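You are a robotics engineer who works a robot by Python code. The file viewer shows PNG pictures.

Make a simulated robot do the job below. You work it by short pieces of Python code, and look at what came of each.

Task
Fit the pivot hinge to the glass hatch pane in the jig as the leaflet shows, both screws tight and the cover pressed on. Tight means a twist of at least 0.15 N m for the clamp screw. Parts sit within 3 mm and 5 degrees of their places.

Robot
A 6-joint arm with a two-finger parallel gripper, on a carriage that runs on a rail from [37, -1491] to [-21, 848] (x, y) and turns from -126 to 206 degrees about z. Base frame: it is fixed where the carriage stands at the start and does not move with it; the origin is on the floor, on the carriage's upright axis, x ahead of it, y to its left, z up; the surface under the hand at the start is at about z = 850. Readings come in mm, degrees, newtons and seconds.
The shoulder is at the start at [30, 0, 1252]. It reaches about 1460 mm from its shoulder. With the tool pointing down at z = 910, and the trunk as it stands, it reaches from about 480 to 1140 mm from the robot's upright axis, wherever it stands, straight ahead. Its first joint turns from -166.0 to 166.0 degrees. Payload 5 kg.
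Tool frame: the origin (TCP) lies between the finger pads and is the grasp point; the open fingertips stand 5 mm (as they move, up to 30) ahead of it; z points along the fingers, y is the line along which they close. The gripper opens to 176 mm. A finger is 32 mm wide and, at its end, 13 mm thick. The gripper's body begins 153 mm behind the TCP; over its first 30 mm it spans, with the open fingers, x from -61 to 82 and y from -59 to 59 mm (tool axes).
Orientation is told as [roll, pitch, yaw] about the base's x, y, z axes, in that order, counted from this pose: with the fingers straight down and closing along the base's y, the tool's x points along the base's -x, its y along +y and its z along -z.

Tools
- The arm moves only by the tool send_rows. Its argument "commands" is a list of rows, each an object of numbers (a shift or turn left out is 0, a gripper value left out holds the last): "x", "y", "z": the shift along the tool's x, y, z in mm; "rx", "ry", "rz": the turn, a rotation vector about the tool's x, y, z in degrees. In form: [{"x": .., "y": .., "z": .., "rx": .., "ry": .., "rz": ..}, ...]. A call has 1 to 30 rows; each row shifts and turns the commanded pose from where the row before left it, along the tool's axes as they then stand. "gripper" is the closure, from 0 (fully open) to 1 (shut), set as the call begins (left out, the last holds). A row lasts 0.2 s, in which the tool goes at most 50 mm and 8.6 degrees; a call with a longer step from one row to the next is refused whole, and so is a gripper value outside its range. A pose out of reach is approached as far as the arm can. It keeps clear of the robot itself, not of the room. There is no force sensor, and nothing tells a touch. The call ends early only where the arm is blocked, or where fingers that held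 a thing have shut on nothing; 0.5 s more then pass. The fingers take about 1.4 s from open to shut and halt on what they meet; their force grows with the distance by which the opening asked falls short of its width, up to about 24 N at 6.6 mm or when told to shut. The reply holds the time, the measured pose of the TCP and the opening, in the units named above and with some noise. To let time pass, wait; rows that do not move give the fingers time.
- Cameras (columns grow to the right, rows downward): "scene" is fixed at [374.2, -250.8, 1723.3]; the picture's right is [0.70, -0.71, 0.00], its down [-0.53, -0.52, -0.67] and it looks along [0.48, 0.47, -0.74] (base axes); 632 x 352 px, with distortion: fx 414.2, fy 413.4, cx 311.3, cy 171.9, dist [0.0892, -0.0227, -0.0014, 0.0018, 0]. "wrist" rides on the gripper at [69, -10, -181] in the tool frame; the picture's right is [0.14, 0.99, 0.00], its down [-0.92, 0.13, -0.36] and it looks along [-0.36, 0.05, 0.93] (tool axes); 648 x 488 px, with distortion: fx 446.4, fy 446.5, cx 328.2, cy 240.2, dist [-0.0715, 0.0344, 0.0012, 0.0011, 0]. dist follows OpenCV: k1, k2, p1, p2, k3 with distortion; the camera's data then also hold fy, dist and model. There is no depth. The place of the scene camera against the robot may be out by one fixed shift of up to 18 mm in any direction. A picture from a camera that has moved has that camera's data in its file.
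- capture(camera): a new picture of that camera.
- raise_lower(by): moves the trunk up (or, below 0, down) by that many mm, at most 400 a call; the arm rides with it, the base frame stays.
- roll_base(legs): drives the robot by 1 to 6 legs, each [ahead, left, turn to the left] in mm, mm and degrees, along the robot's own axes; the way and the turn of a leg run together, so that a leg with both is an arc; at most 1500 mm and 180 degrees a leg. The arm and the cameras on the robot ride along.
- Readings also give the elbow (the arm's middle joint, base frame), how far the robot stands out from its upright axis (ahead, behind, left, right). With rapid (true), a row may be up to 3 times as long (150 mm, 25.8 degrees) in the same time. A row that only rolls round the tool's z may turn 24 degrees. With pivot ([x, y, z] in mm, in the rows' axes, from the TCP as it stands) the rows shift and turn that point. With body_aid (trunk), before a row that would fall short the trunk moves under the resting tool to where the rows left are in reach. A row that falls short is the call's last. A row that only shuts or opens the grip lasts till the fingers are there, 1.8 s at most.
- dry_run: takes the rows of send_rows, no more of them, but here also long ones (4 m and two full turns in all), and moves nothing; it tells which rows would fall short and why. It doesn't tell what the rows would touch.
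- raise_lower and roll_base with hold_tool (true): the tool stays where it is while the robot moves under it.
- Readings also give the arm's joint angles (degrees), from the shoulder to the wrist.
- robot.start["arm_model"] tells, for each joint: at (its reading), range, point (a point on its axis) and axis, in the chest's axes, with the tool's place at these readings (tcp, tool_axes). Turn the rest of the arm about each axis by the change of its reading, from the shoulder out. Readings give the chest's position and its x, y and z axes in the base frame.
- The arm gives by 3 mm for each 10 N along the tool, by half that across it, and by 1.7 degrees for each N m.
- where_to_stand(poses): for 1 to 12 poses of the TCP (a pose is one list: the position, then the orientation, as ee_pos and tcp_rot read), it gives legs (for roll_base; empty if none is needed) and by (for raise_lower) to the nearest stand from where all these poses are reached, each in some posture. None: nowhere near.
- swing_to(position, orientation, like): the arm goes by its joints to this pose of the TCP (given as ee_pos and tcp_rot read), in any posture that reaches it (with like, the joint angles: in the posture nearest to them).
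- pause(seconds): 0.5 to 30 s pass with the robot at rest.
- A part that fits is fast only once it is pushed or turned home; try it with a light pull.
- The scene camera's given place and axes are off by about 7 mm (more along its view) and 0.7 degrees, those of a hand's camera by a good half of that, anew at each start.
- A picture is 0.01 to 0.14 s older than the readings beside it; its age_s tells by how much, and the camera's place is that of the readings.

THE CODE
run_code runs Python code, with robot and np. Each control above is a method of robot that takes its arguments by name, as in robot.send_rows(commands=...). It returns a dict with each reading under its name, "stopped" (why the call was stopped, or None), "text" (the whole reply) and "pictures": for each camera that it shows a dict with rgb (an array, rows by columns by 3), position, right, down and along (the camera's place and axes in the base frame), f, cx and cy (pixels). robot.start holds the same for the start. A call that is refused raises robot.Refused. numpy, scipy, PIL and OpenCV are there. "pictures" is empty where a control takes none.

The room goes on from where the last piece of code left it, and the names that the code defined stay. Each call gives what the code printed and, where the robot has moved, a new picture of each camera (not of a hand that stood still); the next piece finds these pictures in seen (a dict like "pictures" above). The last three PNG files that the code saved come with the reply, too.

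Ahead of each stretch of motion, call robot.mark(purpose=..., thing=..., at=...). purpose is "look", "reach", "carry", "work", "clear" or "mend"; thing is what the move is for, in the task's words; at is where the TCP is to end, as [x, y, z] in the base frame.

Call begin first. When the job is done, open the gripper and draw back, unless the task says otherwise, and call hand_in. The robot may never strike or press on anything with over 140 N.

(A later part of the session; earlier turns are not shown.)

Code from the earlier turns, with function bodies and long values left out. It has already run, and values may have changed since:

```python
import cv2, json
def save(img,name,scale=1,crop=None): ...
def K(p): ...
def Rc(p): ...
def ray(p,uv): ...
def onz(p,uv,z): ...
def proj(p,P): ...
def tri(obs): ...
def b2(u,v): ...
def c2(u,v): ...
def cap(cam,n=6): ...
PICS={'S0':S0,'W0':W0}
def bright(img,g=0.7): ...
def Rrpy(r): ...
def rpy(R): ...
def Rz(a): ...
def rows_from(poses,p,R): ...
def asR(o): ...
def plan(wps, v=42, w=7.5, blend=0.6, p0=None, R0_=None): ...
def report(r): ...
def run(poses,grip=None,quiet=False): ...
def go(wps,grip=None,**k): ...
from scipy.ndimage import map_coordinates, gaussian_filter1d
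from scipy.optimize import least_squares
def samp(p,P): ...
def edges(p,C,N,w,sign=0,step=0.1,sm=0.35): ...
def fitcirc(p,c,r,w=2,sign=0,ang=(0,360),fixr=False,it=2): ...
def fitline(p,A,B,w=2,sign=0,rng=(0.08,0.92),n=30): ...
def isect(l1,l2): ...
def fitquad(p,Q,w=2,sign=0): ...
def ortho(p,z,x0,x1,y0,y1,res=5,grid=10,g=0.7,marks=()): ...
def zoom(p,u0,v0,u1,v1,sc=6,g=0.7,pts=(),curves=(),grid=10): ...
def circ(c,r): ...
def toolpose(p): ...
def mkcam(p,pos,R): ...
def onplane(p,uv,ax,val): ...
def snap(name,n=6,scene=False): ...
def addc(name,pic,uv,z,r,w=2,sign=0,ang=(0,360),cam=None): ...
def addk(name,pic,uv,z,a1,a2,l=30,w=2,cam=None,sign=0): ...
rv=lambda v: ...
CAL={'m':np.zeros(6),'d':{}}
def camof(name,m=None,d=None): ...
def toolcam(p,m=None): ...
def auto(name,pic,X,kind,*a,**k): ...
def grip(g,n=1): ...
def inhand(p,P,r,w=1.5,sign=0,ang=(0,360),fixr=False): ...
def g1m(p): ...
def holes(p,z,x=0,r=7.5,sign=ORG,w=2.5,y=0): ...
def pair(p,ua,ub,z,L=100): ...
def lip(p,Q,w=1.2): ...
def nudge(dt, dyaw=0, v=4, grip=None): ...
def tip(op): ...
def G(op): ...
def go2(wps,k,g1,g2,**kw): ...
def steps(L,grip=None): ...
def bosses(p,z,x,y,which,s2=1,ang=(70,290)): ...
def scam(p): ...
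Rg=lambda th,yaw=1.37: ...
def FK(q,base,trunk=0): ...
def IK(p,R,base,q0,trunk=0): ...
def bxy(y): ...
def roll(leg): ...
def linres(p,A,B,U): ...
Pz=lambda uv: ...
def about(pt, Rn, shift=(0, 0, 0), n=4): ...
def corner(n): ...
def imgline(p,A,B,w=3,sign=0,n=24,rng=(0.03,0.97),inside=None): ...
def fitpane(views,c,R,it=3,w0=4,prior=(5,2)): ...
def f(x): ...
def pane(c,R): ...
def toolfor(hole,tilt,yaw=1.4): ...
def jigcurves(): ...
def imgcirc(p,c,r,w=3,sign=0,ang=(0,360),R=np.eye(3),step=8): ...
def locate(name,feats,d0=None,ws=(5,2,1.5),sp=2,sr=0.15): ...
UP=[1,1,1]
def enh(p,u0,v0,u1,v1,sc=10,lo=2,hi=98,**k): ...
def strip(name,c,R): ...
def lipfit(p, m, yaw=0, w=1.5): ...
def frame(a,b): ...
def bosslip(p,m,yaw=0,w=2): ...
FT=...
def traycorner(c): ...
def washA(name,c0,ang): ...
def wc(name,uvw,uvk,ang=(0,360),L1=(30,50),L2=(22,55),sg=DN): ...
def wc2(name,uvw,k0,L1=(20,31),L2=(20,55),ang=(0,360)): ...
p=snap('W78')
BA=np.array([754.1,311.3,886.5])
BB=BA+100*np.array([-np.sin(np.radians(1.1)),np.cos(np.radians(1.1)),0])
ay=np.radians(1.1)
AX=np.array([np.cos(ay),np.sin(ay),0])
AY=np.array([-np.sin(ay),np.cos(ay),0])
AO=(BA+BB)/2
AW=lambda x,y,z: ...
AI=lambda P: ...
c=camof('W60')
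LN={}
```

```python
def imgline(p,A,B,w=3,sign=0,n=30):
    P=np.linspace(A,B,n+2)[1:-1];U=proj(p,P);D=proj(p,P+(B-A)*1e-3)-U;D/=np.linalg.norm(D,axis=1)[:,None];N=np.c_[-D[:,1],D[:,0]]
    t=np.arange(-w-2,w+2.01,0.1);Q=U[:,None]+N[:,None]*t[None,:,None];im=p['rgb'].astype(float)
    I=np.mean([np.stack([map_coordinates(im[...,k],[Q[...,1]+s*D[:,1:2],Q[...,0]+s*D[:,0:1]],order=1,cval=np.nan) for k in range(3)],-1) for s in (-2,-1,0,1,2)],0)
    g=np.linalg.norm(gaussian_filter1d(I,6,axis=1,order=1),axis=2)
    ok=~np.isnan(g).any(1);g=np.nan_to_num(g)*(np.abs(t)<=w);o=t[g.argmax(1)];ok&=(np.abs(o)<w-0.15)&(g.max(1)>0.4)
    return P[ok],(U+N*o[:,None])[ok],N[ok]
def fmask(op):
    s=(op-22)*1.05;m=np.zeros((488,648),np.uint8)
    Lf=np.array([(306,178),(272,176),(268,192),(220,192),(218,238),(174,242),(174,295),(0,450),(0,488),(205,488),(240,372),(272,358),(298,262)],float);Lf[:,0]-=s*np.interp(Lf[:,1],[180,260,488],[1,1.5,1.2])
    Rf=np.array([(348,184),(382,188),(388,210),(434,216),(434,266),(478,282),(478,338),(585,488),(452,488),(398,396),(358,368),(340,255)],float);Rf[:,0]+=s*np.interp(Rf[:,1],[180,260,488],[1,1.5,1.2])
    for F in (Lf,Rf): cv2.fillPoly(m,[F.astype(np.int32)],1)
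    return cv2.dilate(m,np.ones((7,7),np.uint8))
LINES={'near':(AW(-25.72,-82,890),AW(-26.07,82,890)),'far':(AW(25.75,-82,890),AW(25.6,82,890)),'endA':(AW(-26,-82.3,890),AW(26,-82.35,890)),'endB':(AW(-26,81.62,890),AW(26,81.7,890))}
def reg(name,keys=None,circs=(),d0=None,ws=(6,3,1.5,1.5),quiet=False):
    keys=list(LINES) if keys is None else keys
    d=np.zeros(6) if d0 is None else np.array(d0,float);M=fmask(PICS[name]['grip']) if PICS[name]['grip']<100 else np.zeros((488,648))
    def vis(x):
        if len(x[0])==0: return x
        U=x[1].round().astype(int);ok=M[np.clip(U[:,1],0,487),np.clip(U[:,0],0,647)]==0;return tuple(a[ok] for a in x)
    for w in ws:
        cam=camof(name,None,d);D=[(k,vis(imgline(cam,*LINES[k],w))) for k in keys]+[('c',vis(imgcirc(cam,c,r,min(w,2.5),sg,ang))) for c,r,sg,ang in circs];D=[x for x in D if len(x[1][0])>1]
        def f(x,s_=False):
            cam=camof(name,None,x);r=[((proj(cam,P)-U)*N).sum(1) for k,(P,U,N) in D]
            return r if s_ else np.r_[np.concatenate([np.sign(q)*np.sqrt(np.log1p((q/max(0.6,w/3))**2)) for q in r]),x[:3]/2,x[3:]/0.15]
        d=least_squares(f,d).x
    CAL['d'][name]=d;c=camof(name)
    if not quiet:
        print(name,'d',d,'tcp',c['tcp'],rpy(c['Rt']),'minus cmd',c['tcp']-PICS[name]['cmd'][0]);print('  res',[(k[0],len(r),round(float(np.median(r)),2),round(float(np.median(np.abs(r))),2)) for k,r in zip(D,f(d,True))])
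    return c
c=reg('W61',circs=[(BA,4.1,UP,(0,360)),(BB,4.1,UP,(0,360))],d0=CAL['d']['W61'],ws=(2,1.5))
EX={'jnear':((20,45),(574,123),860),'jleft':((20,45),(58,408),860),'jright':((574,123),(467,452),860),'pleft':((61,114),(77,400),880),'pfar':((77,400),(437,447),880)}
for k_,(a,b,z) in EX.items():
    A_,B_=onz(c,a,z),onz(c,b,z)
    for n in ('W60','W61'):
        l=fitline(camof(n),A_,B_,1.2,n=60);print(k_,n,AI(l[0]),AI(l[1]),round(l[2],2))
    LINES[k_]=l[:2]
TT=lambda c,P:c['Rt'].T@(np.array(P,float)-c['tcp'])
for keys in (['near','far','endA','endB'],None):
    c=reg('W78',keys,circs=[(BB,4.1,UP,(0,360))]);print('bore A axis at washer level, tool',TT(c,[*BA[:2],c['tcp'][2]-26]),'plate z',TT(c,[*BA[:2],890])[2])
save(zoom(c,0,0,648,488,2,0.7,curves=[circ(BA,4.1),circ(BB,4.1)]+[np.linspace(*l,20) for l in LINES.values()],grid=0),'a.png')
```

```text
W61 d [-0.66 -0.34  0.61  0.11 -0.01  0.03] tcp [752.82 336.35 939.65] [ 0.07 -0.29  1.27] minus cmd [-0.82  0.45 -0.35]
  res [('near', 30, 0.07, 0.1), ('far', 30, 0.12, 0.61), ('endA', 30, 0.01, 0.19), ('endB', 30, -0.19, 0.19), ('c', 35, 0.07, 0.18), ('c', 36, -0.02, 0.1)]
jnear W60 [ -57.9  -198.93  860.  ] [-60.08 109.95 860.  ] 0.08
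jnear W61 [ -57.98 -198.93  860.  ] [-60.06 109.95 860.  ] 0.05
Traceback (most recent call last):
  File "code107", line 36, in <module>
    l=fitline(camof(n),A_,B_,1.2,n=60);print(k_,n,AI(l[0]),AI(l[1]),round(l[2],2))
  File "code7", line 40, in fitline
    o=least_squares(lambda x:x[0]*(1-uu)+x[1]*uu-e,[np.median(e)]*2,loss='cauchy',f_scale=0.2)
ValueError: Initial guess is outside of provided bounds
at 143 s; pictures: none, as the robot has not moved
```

```python
c=camof('W61')
for k_,(a,b,z) in EX.items():
    A_,B_=onz(c,a,z),onz(c,b,z)
    for n in ('W60','W61'):
        try: l=fitline(camof(n),A_,B_,1.2,n=60);print(k_,n,AI(l[0]),AI(l[1]),round(l[2],2))
        except Exception as e: pass
    LINES[k_]=l[:2]
TT=lambda c,P:c['Rt'].T@(np.array(P,float)-c['tcp'])
for keys in (['near','far','endA','endB'],None):
    c=reg('W78',keys,circs=[(BB,4.1,UP,(0,360))]);print('bore A axis at washer level, tool',TT(c,[*BA[:2],c['tcp'][2]-26]),'plate z',TT(c,[*BA[:2],890])[2])
save(zoom(c,0,0,648,488,2,0.7,curves=[circ(BA,4.1),circ(BB,4.1)]+[np.linspace(*l,20) for l in LINES.values()],grid=0),'a.png')
```

```text
jnear W60 [ -57.9  -198.93  860.  ] [-60.08 109.95 860.  ] 0.08
jnear W61 [ -57.98 -198.93  860.  ] [-60.06 109.95 860.  ] 0.05
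jleft W61 [ -57.74 -199.76  860.  ] [ 190.51 -197.21  860.  ] 0.08
jright W60 [-59.95 110.43 860.  ] [187.93 111.12 860.  ] 0.07
jright W61 [-59.96 110.87 860.  ] [187.93 111.6  860.  ] 0.08
pleft W61 [ -27.19 -167.98  880.  ] [ 161.15 -170.58  880.  ] 0.13
pfar W60 [ 160.93 -170.47  880.  ] [166.6   78.54 880.  ] 0.18
pfar W61 [ 161.09 -170.48  880.  ] [166.27  78.55 880.  ] 0.12
W78 d [-1.41 -0.92  1.99  0.12  0.03  0.05] tcp [741.11 311.69 920.93] [ 0.14 -0.32  1.07] minus cmd [0.41 1.09 0.43]
  res [('near', 22, 0.25, 0.3), ('far', 11, -0.0, 0.49), ('endA', 2, 0.2, 0.2), ('endB', 30, -0.1, 0.1), ('c', 45, -0.0, 0.2)]
bore A axis at washer level, tool [-12.83  -0.7   26.07] plate z 30.995682368154572
W78 d [-1.11 -0.72  1.81  0.06  0.07  0.14] tcp [741.41 311.89 920.74] [ 0.08 -0.28  1.16] minus cmd [0.71 1.29 0.24]
  res [('near', 22, 0.09, 0.1), ('far', 11, 0.19, 0.6), ('endA', 2, 0.54, 0.54), ('endB', 30, -0.2, 0.2), ('jnear', 30, 0.2, 0.2), ('jleft', 23, 0.0, 0.1), ('jright', 21, -0.01, 0.1), ('pleft', 20, -0.0, 0.1), ('pfar', 15, -0.09, 0.09), ('c', 45, -0.01, 0.2)]
bore A axis at washer level, tool [-12.54  -0.88  26.06] plate z 30.803892267371616
at 143 s; pictures: a.png
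```

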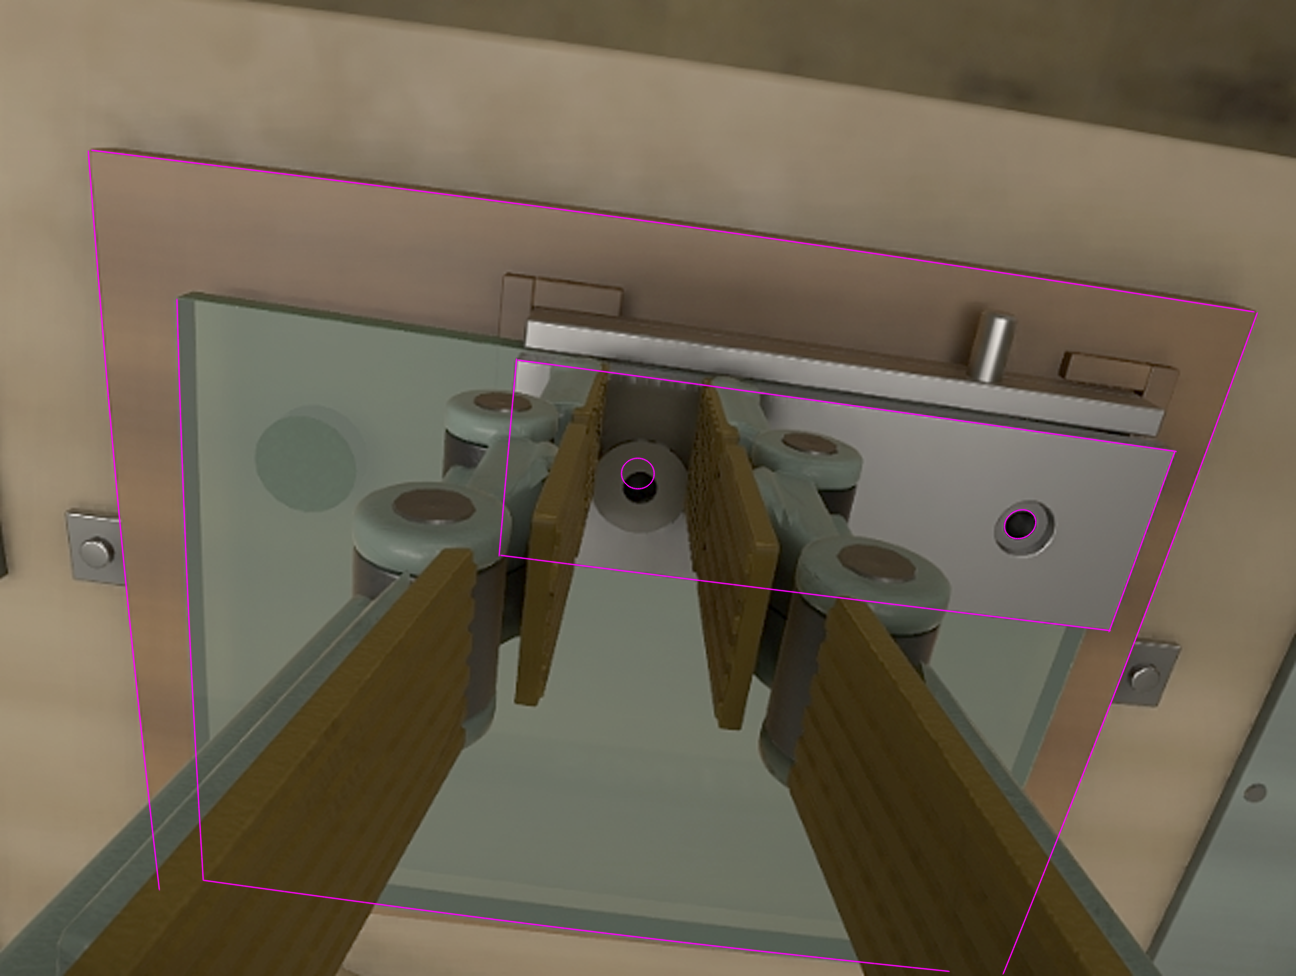

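```python
robot.mark(purpose='clear',thing='first washer',at=[741.0,300.0,940.0])
grip(G(36))
p=snap('W79');c=reg('W79',circs=[(BB,4.1,UP,(0,360))])
h=fitcirc(c,[*BA[:2],892],4.2,2,1,it=3);o=fitcirc(c,h[0],12,1.2,0,it=3);print(AI(h[0]),h[1:],AI(o[0]),o[1:])
save(enh(c,260,170,390,300,8,curves=[circ([*BA[:2],892],12)]),'a.png')
```

```text
t 144.1 cmd [740.7 310.6 920.5] [0.  0.  0.8] | meas [742.5, 313.2, 921.7] [0.0, -0.4, 1.0] grip 35.9 J [-13.0, 46.5, 0.0, 109.8, -0.2, 23.5, 11.9]  
W79 cam-derived TCP [742.24 311.39 921.36] [-0.   -0.3   1.05] minus cmd [1.54 0.79 0.86] [ 0.   -0.3   0.25]
W79 d [-0.57  0.76  0.26  0.07  0.09  0.07] tcp [741.68 312.15 921.62] [ 0.07 -0.21  1.13] minus cmd [0.98 1.55 1.12]
  res [('near', 23, 0.1, 0.1), ('far', 14, 0.3, 0.7), ('endB', 30, -0.31, 0.31), ('jnear', 30, 0.2, 0.2), ('jleft', 22, -0.09, 0.19), ('jright', 19, 0.1, 0.11), ('pleft', 18, 0.1, 0.11), ('pfar', 18, -0.09, 0.13), ('c', 45, 0.01, 0.39)]
[  1.13 -49.6  892.  ] (np.float64(4.160278529462197), np.float64(0.04611768585252474)) [  1.22 -49.55 892.  ] (np.float64(11.985033167905433), np.float64(0.0887723597858221))
at 144 s; pictures: scene, wrist, a.png
```

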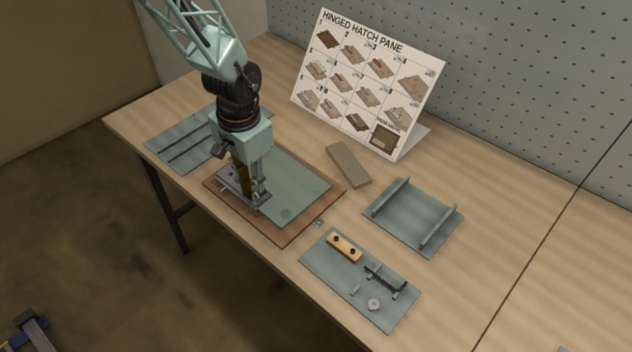

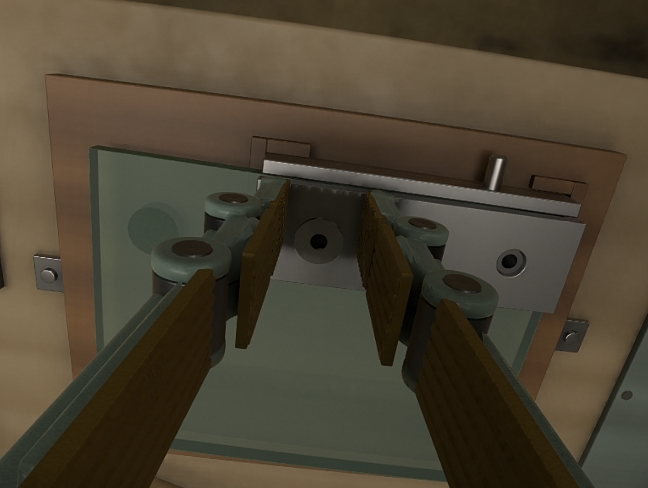

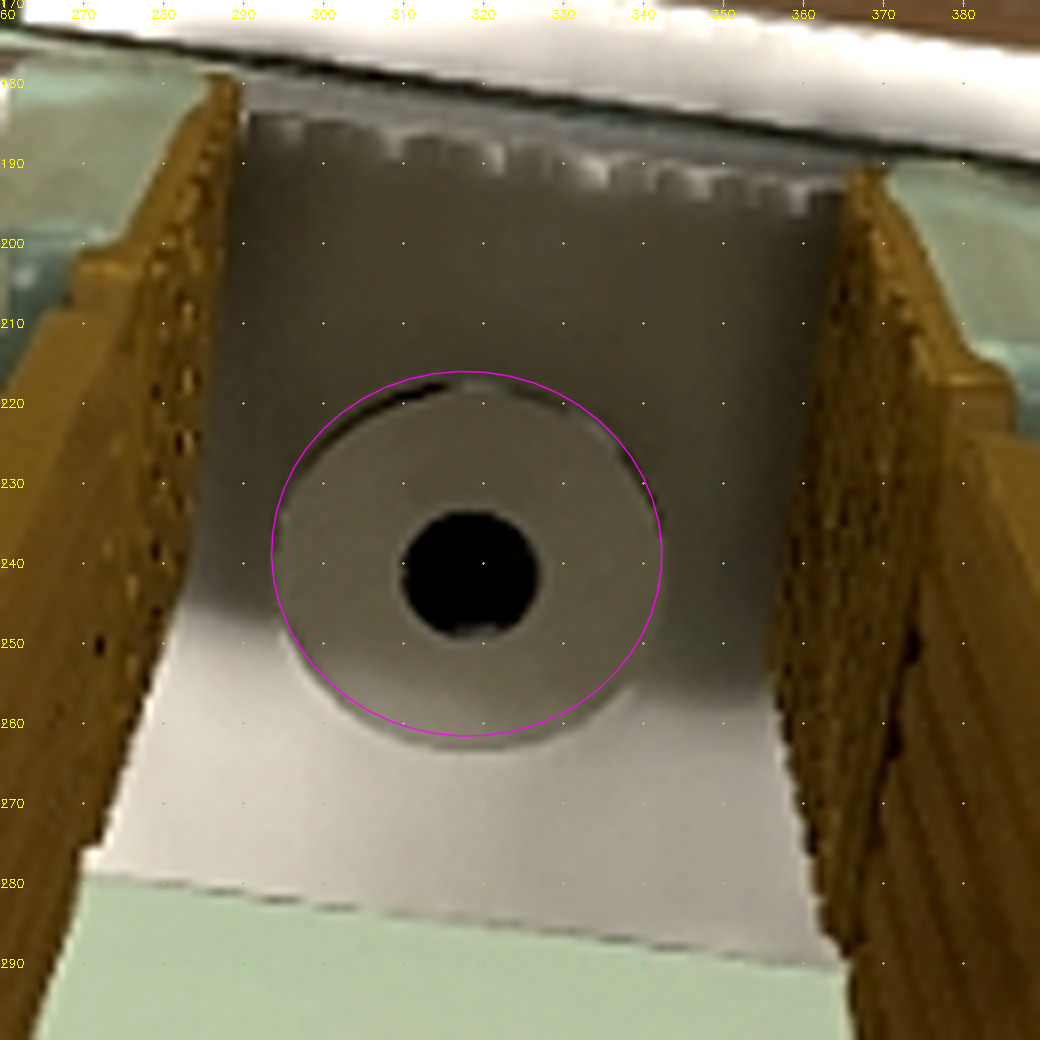

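```python
robot.mark(purpose='reach',thing='second washer',at=[739.0,-84.0,890.0])
go([([740.7,310.6,934],None,10),([740,240,945],None,40),([738.6,-70,922],[0,0,1.1],44),([738.6,-84.5,903],None,16),([738.6,-84.5,889.0],None,8)])
p=snap('W80');c=locate('W80',FT[2:]);
h=fitcirc(c,[739.2,-83.9,864.1],4.2,1.5,0,it=3);print(h,TT(c,h[0]))
save(bright(p['rgb'],0.7),'a.png',2)
```

```text
t 147.6 cmd [738.6 -84.5 889. ] [0.  0.  1.1] | meas [741.8, -84.5, 889.8] [0.0, -0.4, 1.1] grip 35.9 J [17.9, 49.8, 0.0, 106.9, 0.2, 23.0, -19.5]  
W80 cam-derived TCP [742.52 -84.5  889.14] [ 0.06 -0.35  1.07] minus cmd [3.92 0.   0.14] [ 0.07 -0.35 -0.03]
W80 d [-1.25 -0.22  0.88 -0.07 -0.04  0.14] tcp [741.28 -84.71 890.03] [-0.01 -0.4   1.21] minus cmd [ 2.68 -0.21  1.03] [ 0.   -0.4   0.11] res [(43, 0.16), (26, 0.75)]
(array([739.26, -83.91, 864.1 ]), np.float64(4.183839197497711), np.float64(0.02976658604441962)) [ 2.18  0.85 25.91]
at 148 s; pictures: scene, wrist, a.png
```

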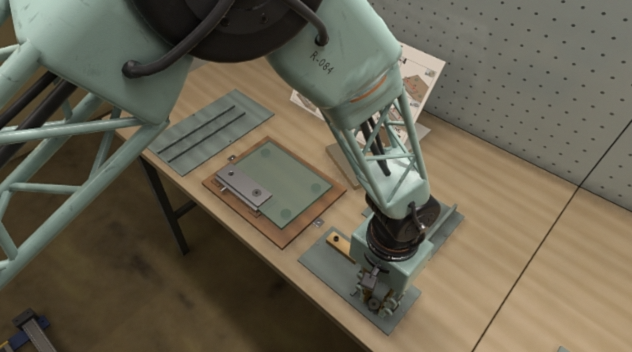

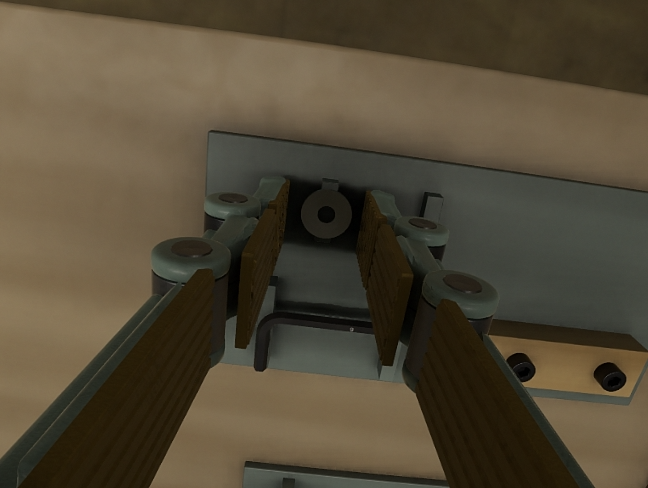

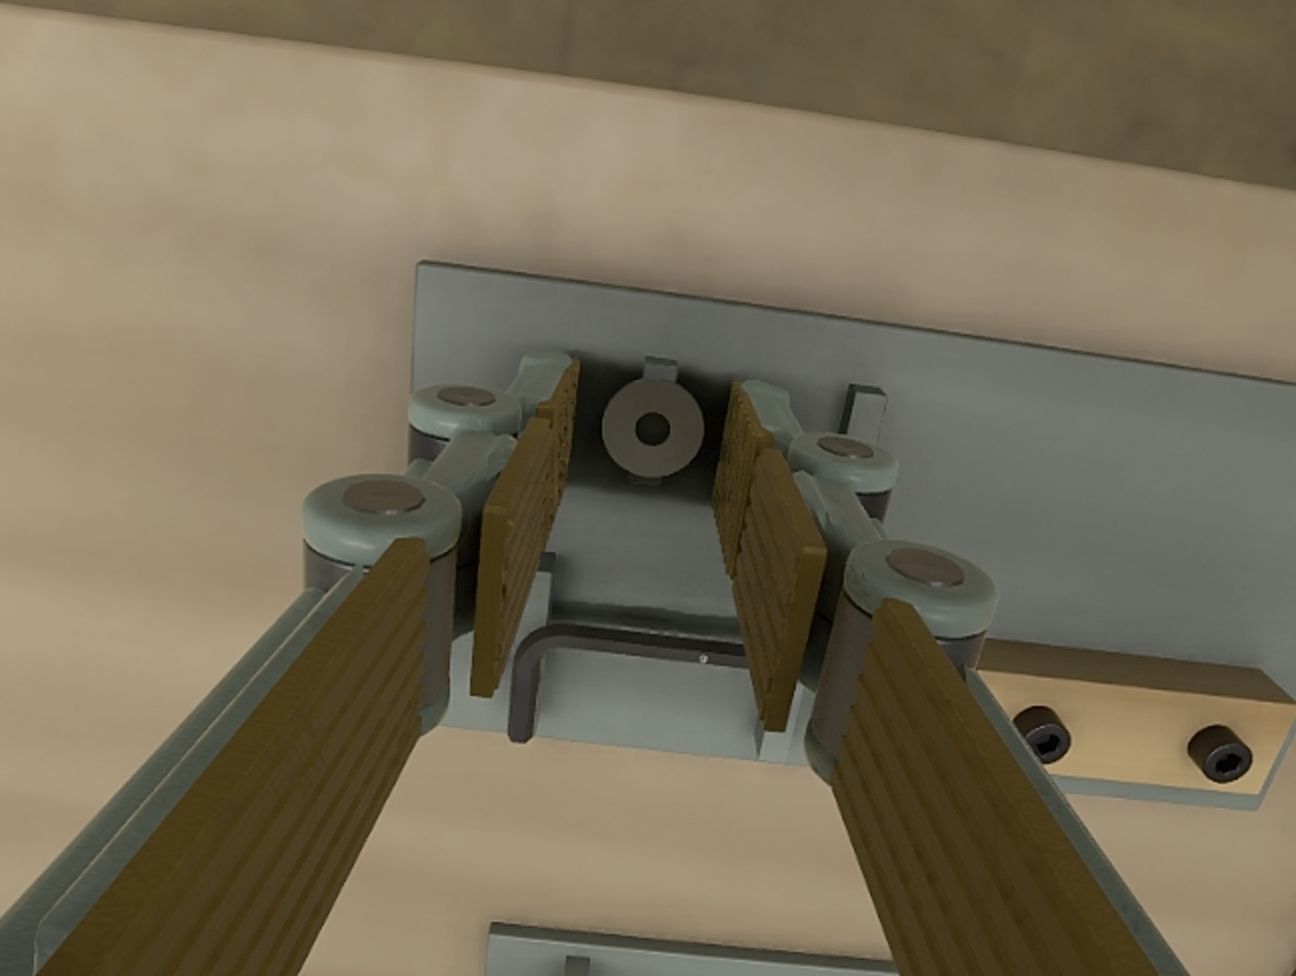

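```python
r=grip(G(20.0))
p=snap('W81');hb=inhand(p,[2.2,0,25.9],4.2,1.5,0);print(hb)
assert r['grip_width']>21.3 and abs(hb[0][0]-2.2)<1.5
robot.mark(purpose='carry',thing='second washer',at=[754.0,411.0,920.0])
xb=752.0+hb[0][0]
go([([738.6,-84.5,902],None,9),([742,0,932],None,30),([xb,395,940],[0,0,0.85],44),([xb,410.3,930],None,14),([xb,410.3,920.5],None,6)])
p=snap('W82');hb2=inhand(p,hb[0],4.2,1.5,0);print(hb2)
c=reg('W82');print('bore B axis at washer level, tool',TT(c,[*BB[:2],c['tcp'][2]-26]),'plate z',TT(c,[*BB[:2],890])[2])
h=fitcirc(c,[*BA[:2],892],4.2,2,1,it=3);print('washer A',AI(h[0]))
save(zoom(c,0,0,648,488,2,0.7,curves=[circ(BA,4.1),circ(BB,4.1)]+[np.linspace(*l,20) for l in LINES.values()],grid=0),'a.png')
```

```text
t 148.8 cmd [738.6 -84.5 889. ] [0.  0.  1.1] | meas [741.8, -84.6, 889.6] [0.0, -0.4, 1.1] grip 24.0 J [18.0, 49.8, 0.0, 106.9, 0.2, 23.0, -19.5]  
W81 cam-derived TCP [742.48 -84.59 888.96] [ 0.06 -0.37  1.07] minus cmd [ 3.88 -0.09 -0.04] [ 0.07 -0.37 -0.03]
(array([ 1.83, -0.05, 25.9 ]), np.float64(4.187198582923148), np.float64(0.03070190895529379))
t 152.8 cmd [753.83 410.3  920.5 ] [0.   0.   0.85] | meas [754.8, 411.6, 921.6] [0.0, -0.3, 1.0] grip 24.0 J [-19.9, 48.3, 0.0, 104.2, -0.2, 27.3, 18.7]  
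W82 cam-derived TCP [756.46 412.27 921.66] [-0.05 -0.46  1.07] minus cmd [2.63 1.97 1.16] [-0.04 -0.46  0.22]
(array([ 2.24,  0.03, 25.9 ]), np.float64(3.91188140608359), np.float64(0.20526004719522017))
W82 d [-1.68 -0.98  0.57 -0.09  0.12 -0.04] tcp [754.78 411.29 922.22] [-0.13 -0.34  1.04] minus cmd [0.95 0.99 1.72]
  res [('near', 30, -0.09, 0.1), ('far', 15, 0.19, 0.19), ('endA', 30, -0.02, 0.12), ('endB', 10, -0.14, 0.19), ('jnear', 21, -0.08, 0.19), ('jright', 10, 0.22, 0.22), ('pfar', 9, -0.11, 0.11)]
bore B axis at washer level, tool [ 2.75  0.1  25.98] plate z 32.208092328111086
washer A [  1.11 -49.74 892.  ]
at 153 s; pictures: scene, wrist, a.png
```

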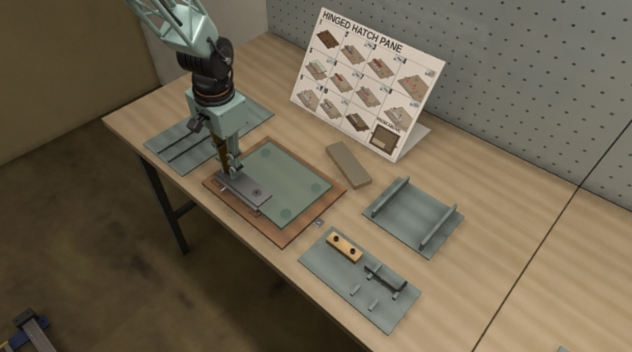

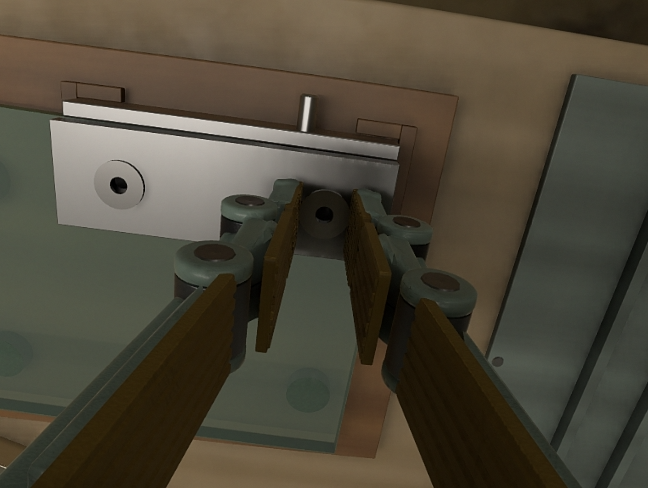

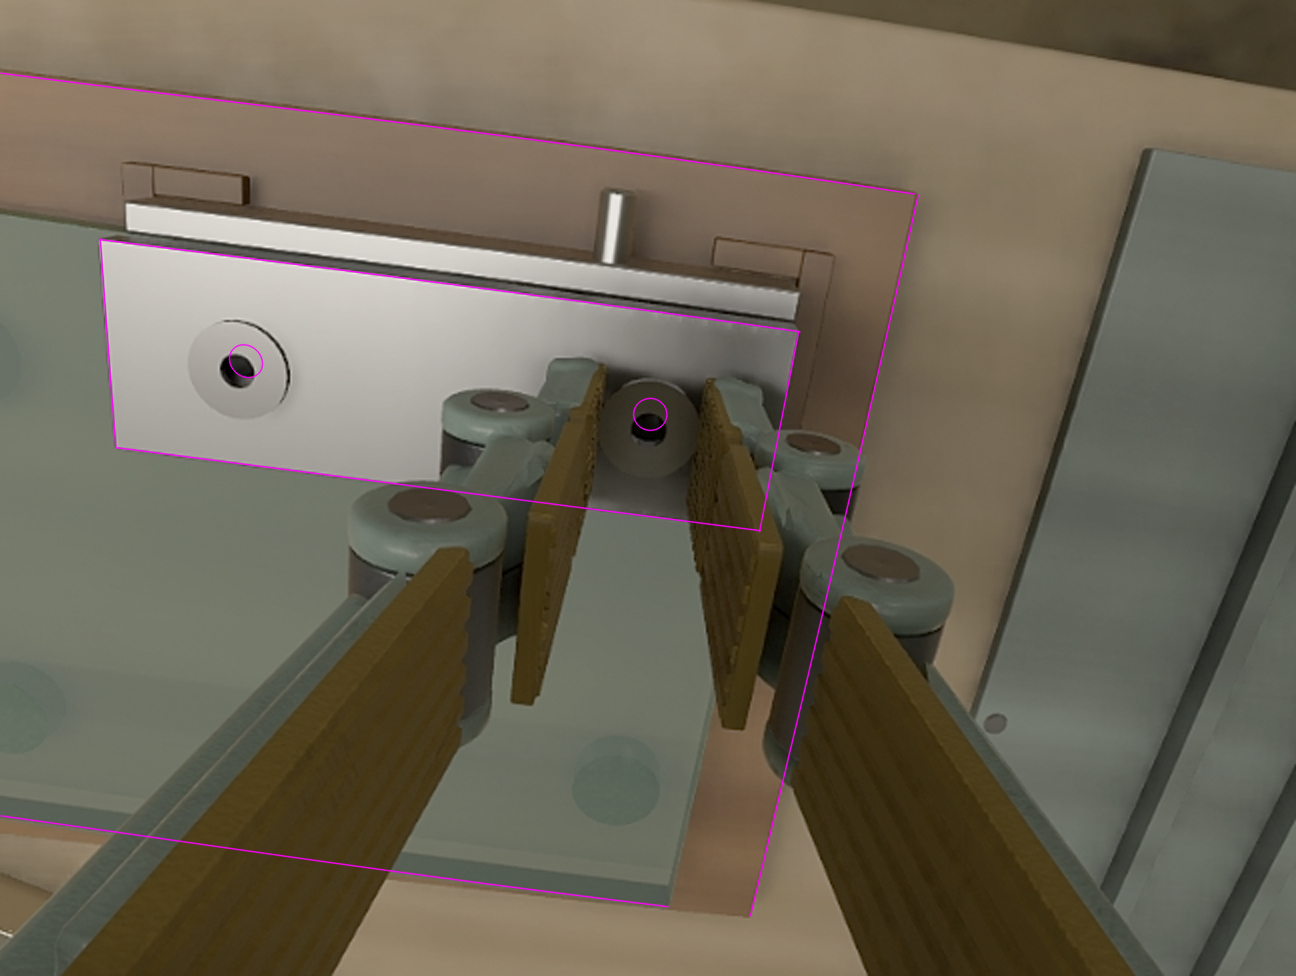

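```python
nudge([0.9,0.1,2.0],v=2)
p=snap('W83');hb2=inhand(p,hb[0],4.2,1.0,1,ang=(-100,100),fixr=True);print(hb2)
c=reg('W83');print('bore B axis at washer level, tool',TT(c,[*BB[:2],c['tcp'][2]-26]),'plate z',TT(c,[*BB[:2],890])[2])
```

```text
t 153.5 cmd [752.93 410.39 918.5 ] [0.   0.   0.85] | meas [753.9, 410.1, 921.0] [0.0, -0.4, 1.1] grip 24.0 J [-20.0, 48.3, 0.0, 104.3, -0.3, 27.1, 18.9]  
W83 cam-derived TCP [756.27 409.51 920.92] [-0.05 -0.43  1.1 ] minus cmd [ 3.33 -0.87  2.42] [-0.04 -0.43  0.25]
(array([ 1.72, -0.11, 25.9 ]), 4.2, np.float64(0.06504067930934676))
W83 d [-2.45  1.76  0.3  -0.12  0.18 -0.02] tcp [753.82 411.28 921.22] [-0.16 -0.25  1.08] minus cmd [0.89 0.89 2.72]
  res [('near', 30, -0.08, 0.1), ('far', 14, 0.2, 0.2), ('endA', 30, 0.07, 0.19), ('endB', 9, -0.2, 0.2), ('jnear', 19, 0.1, 0.16), ('jright', 14, 0.14, 0.32), ('pfar', 9, -0.25, 0.25)]
bore B axis at washer level, tool [ 1.75  0.11 25.99] plate z 31.213588066078096
at 154 s; pictures: scene, wrist
```

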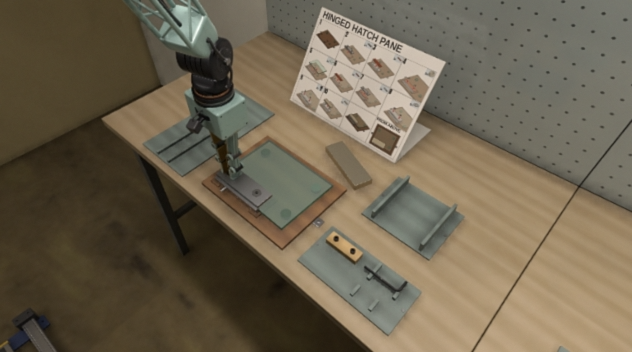

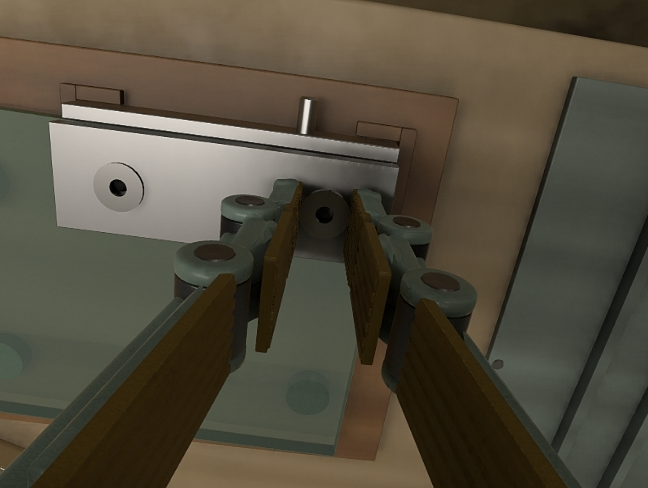

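```python
robot.mark(purpose='clear',thing='second washer',at=[753.0,410.0,935.0])
grip(G(32))
p=snap('W84');c=reg('W84')
h=fitcirc(c,[*BB[:2],892],4.2,2,1,it=3);o=fitcirc(c,h[0],12,1.2,0,it=3);print(AI(h[0]),h[1:],AI(o[0]),o[1:])
save(enh(c,260,160,390,290,8,curves=[circ([*BB[:2],892],12)]),'a.png')
# screws from the pictures taken on the way
for n in ('W75','W77','W80','W69'):
    cc=camof(n);print(n,proj(cc,np.array([[800.6,77.6,880],[801.5,27.5,880]])))
save(enh(PICS['W75'],270,390,400,488,8),'b.png')
save(enh(PICS['W80'],490,330,648,420,8),'c.png')
```

```text
t 154.3 cmd [752.93 410.39 918.5 ] [0.   0.   0.85] | meas [753.7, 410.2, 921.4] [-0.1, -0.1, 1.0] grip 32.8 J [-20.0, 48.3, 0.0, 104.2, -0.2, 27.3, 18.8]  
W84 cam-derived TCP [753.9  411.45 920.24] [-0.03 -0.28  1.02] minus cmd [0.97 1.06 1.74] [-0.03 -0.28  0.17]
W84 d [-0.37 -0.14  1.47 -0.14  0.16  0.06] tcp [753.53 411.31 921.7 ] [-0.16 -0.11  1.08] minus cmd [0.6  0.92 3.2 ]
  res [('near', 30, 0.0, 0.09), ('far', 16, 0.15, 0.2), ('endA', 30, 0.08, 0.18), ('endB', 4, -0.28, 0.28), ('jnear', 21, 0.02, 0.12), ('jright', 11, 0.01, 0.11), ('pfar', 8, -0.14, 0.15)]
[ -0.41  49.78 892.  ] (np.float64(4.249282035766807), np.float64(0.04758484856556722)) [ -0.42  49.86 892.  ] (np.float64(12.126540063928555), np.float64(0.15650093195020354))
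W75 [[368.4  425.08]
 [292.31 467.66]]
W77 [[346.32 399.1 ]
 [271.24 434.74]]
W80 [[611.91 381.84]
 [521.34 371.87]]
W69 [[411.12 306.61]
 [319.13 295.21]]
at 154 s; pictures: scene, wrist, a.png, b.png, c.png
```

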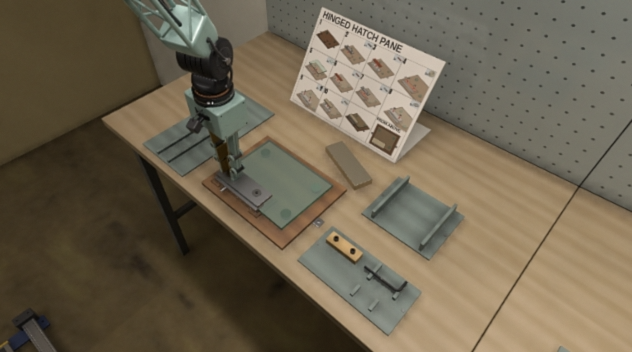

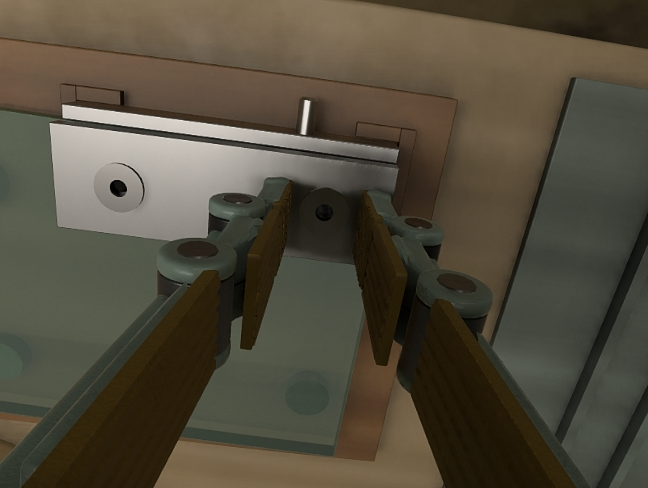

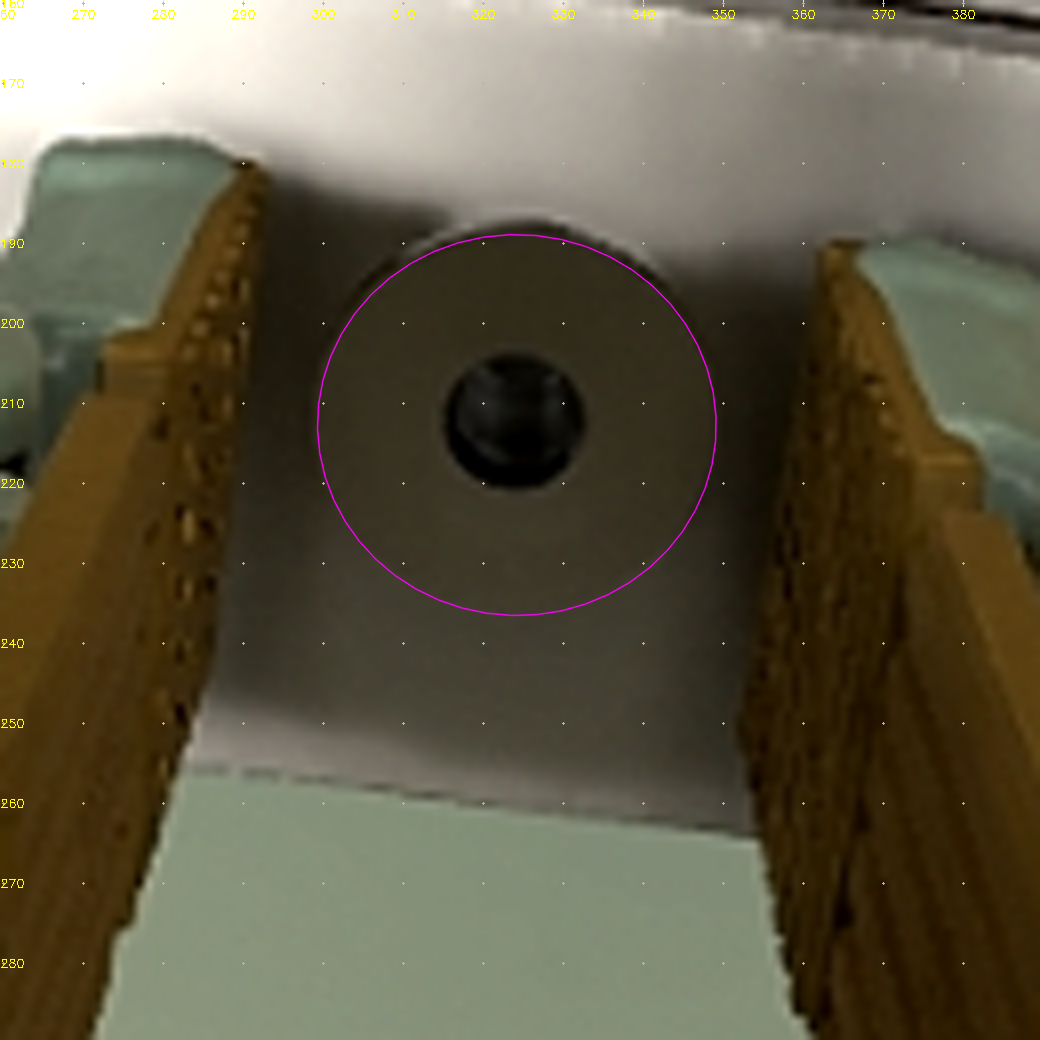

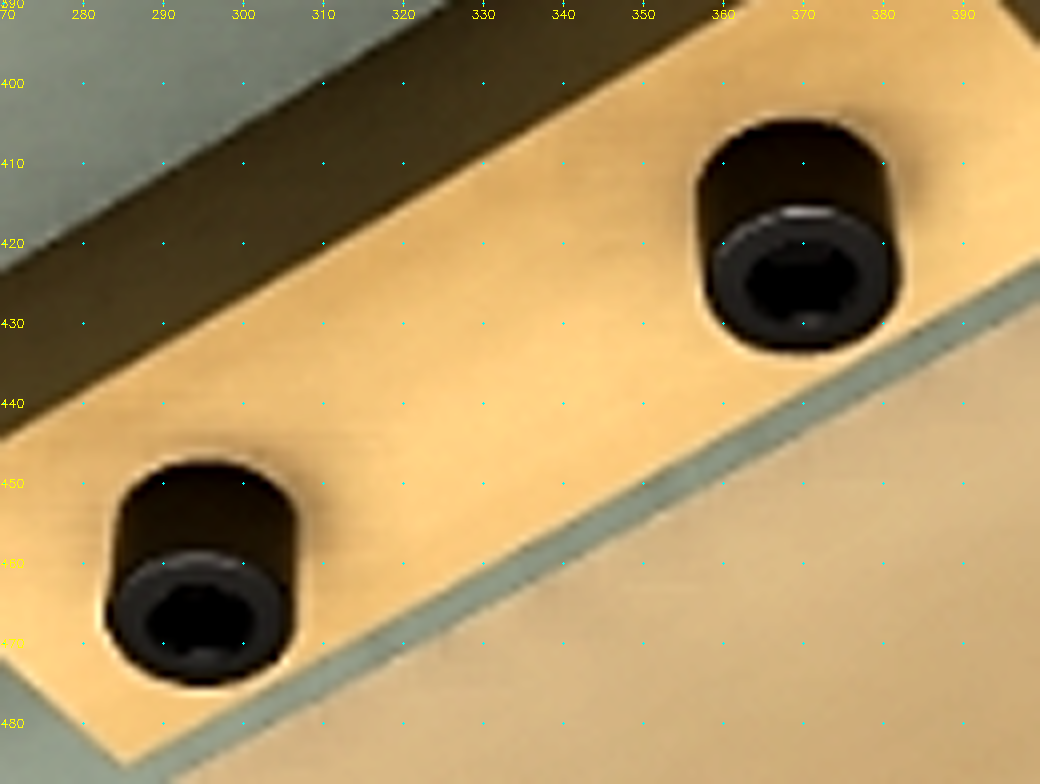

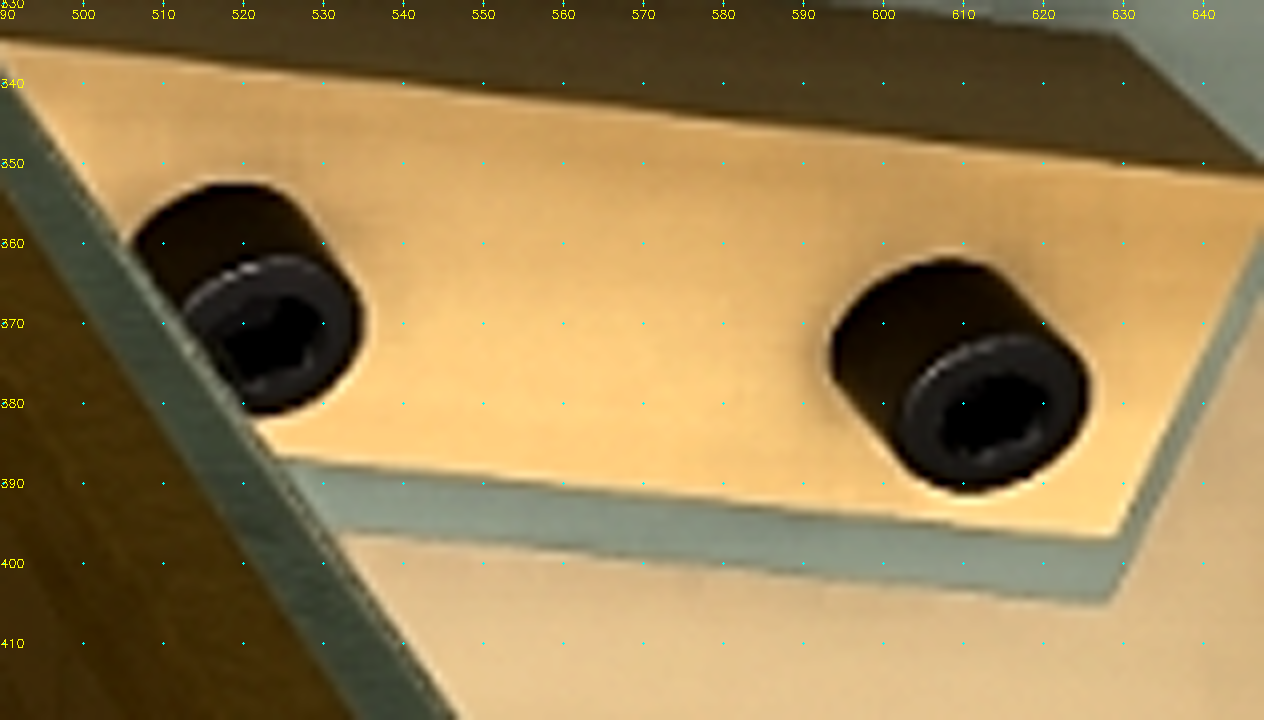

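```python
WB=h[0].copy();WA=AW(1.13,-49.65,892)
c80=camof('W80');print(onz(c80,(613.5,381.3),879.8),onz(c80,(523.2,371.5),879.8))
robot.mark(purpose='reach',thing='first screw',at=[800.0,78.0,902.0])
P=plan([([752.9,410.4,934],None,10),([760,350,948],[0,0,16],36),([799.0,92,932],[0,0,86],40),([799.0,77.8,920],[0,0,91],14),([799.0,77.8,908],None,8)],w=8.4)
print(len(P));run(P,grip=G(27))
p=snap('W85');save(bright(p['rgb'],0.7),'a.png',2)
```

```text
[800.28  78.5  879.8 ] [801.27  28.52 879.8 ]
16
t 158.0 cmd [799.   77.8 908. ] [ 0.  0. 91.] | meas [798.9, 78.1, 909.3] [-0.3, 0.0, 91.1] grip 27.0 J [5.1, 49.3, 0.0, 103.8, 0.2, 26.5, -96.7]  
W85 cam-derived TCP [797.91  80.19 908.13] [-0.31 -0.15 91.13] minus cmd [-1.09  2.39  0.13] [ 0.16 -0.31  0.13]
at 158 s; pictures: scene, wrist, a.png
```

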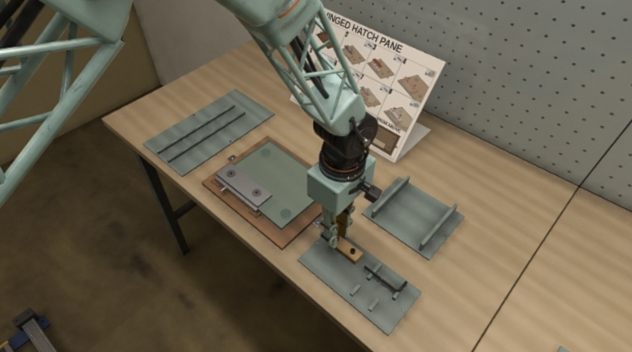

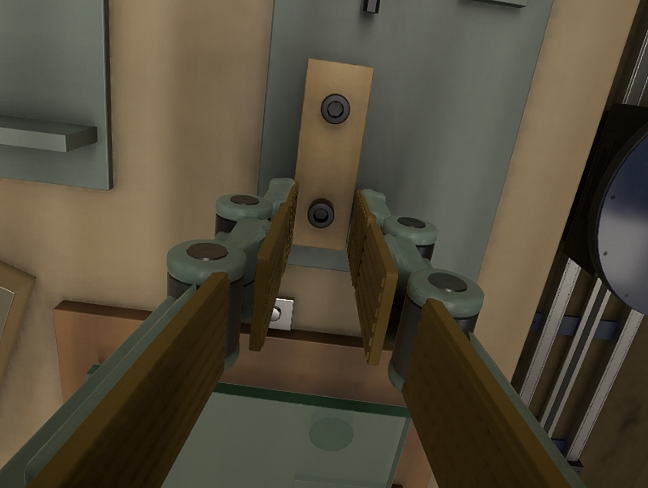

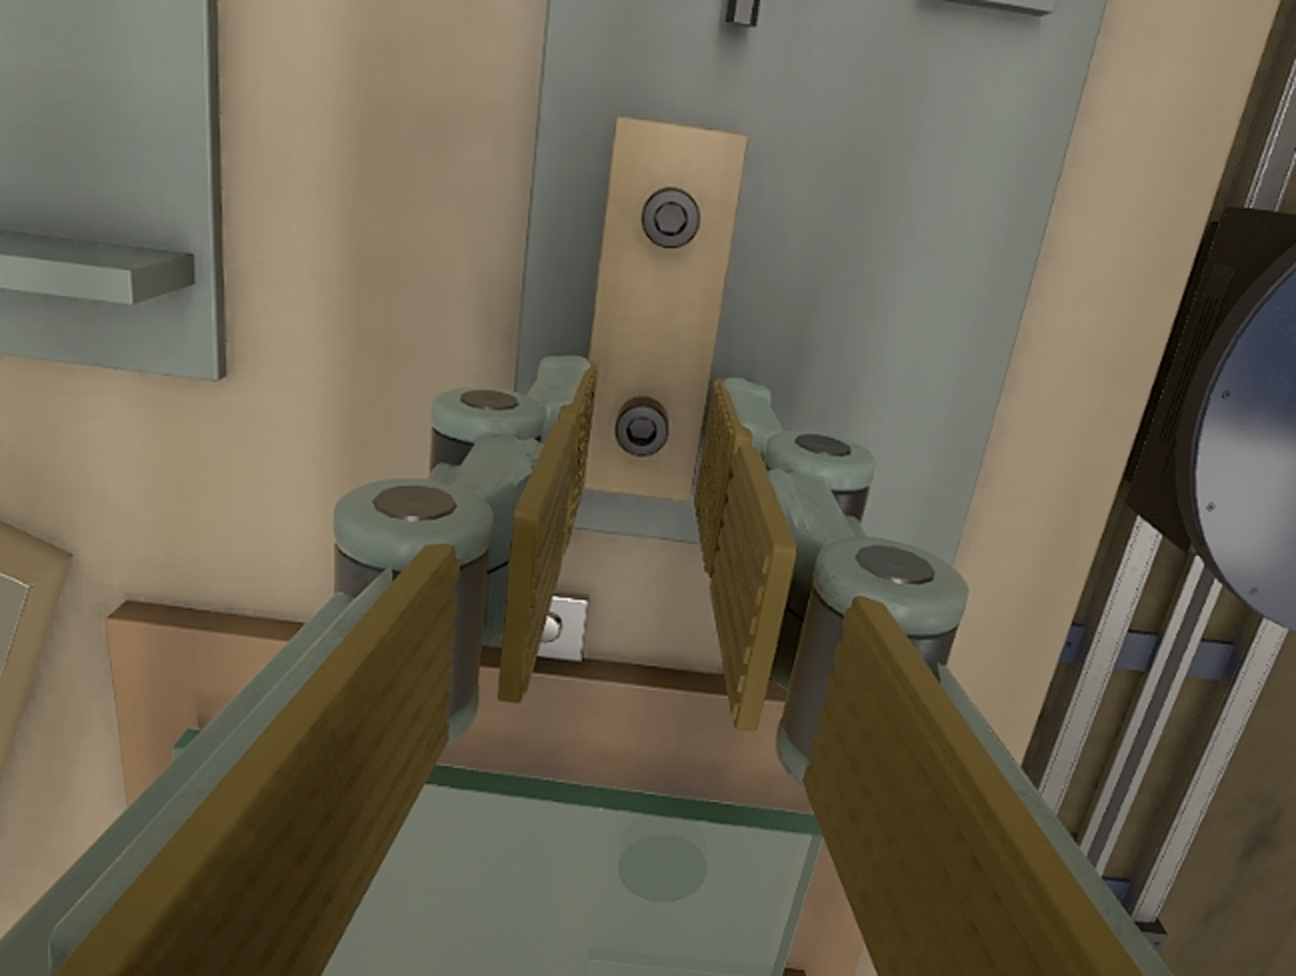

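```python
tc=toolcam(p);OG=[1,0.3,-1]
a=fitcirc(tc,onz(tc,(321,215),29.5),6.5,1.2,OG,ang=(85,275),fixr=True);b=fitcirc(tc,onz(tc,(335,109),29.5),6.5,1.2,OG,ang=(60,300),fixr=True);print(a,b)
A_,B_=pair(p,proj(tc,a[0]),proj(tc,b[0]),29.5,L=50);print(A_,B_)
save(enh(tc,280,80,380,250,6,curves=[circ(a[0],6.5),circ(b[0],6.5),circ(a[0]+[0,0,8],6.5)]),'a.png')
```

```text
(array([ 0.21, -1.53, 29.5 ]), 6.5, np.float64(0.02460380726692879)) (array([50.16, -1.8 , 29.5 ]), 6.5, np.float64(0.05978098026894996))
[ 0.15 -1.53 29.71] [50.15 -1.79 29.71]
at 158 s; pictures: a.png
```

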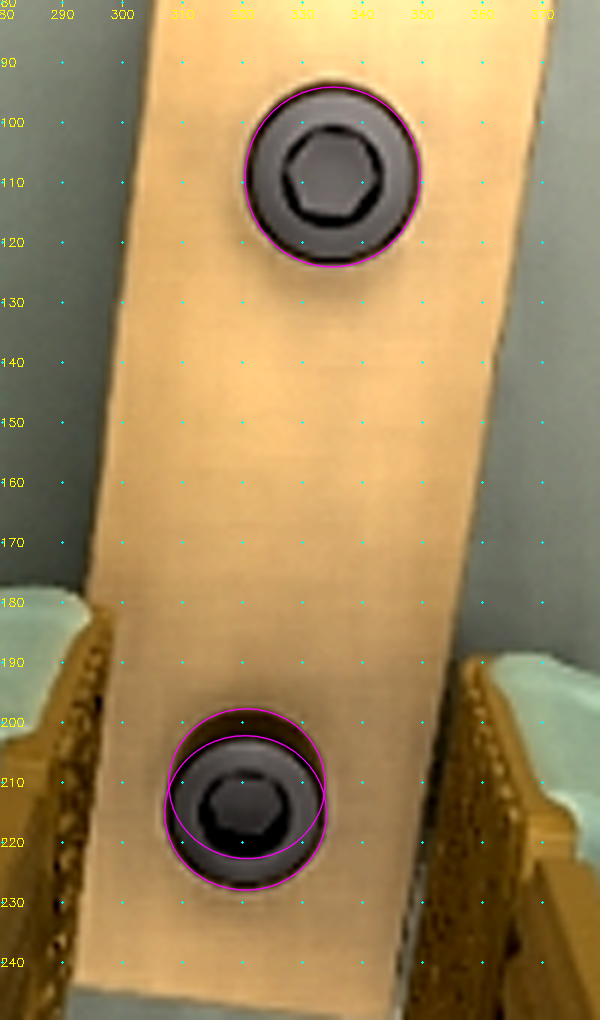

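```python
nudge([0.15,-1.45,6.3],v=4)
def screws(p,z):
    tc=toolcam(p);a=fitcirc(tc,[0,0,z],6.5,2,OG,ang=(85,275),fixr=True,it=3);b=fitcirc(tc,[50,-0.3,z],6.5,2,OG,ang=(60,300),fixr=True,it=3)
    print(pair(p,proj(tc,a[0]),proj(tc,b[0]),z,L=50),a[2],b[2])
p=snap('W86');screws(p,23.4)
```

```text
t 158.8 cmd [800.45  77.68 901.7 ] [ 0.  0. 91.] | meas [800.2, 78.8, 903.1] [-0.3, 0.1, 91.0] grip 27.0 J [5.1, 49.9, 0.0, 103.6, 0.2, 26.3, -96.6]  
W86 cam-derived TCP [800.47  79.65 902.57] [-0.26 -0.1  90.96] minus cmd [0.01 1.97 0.87] [ 0.1  -0.26 -0.04]
(array([ 0.06,  0.19, 22.99]), array([50.06, -0.12, 22.99])) 0.0440399220497687 0.0433773709807288
at 159 s; pictures: scene, wrist
```

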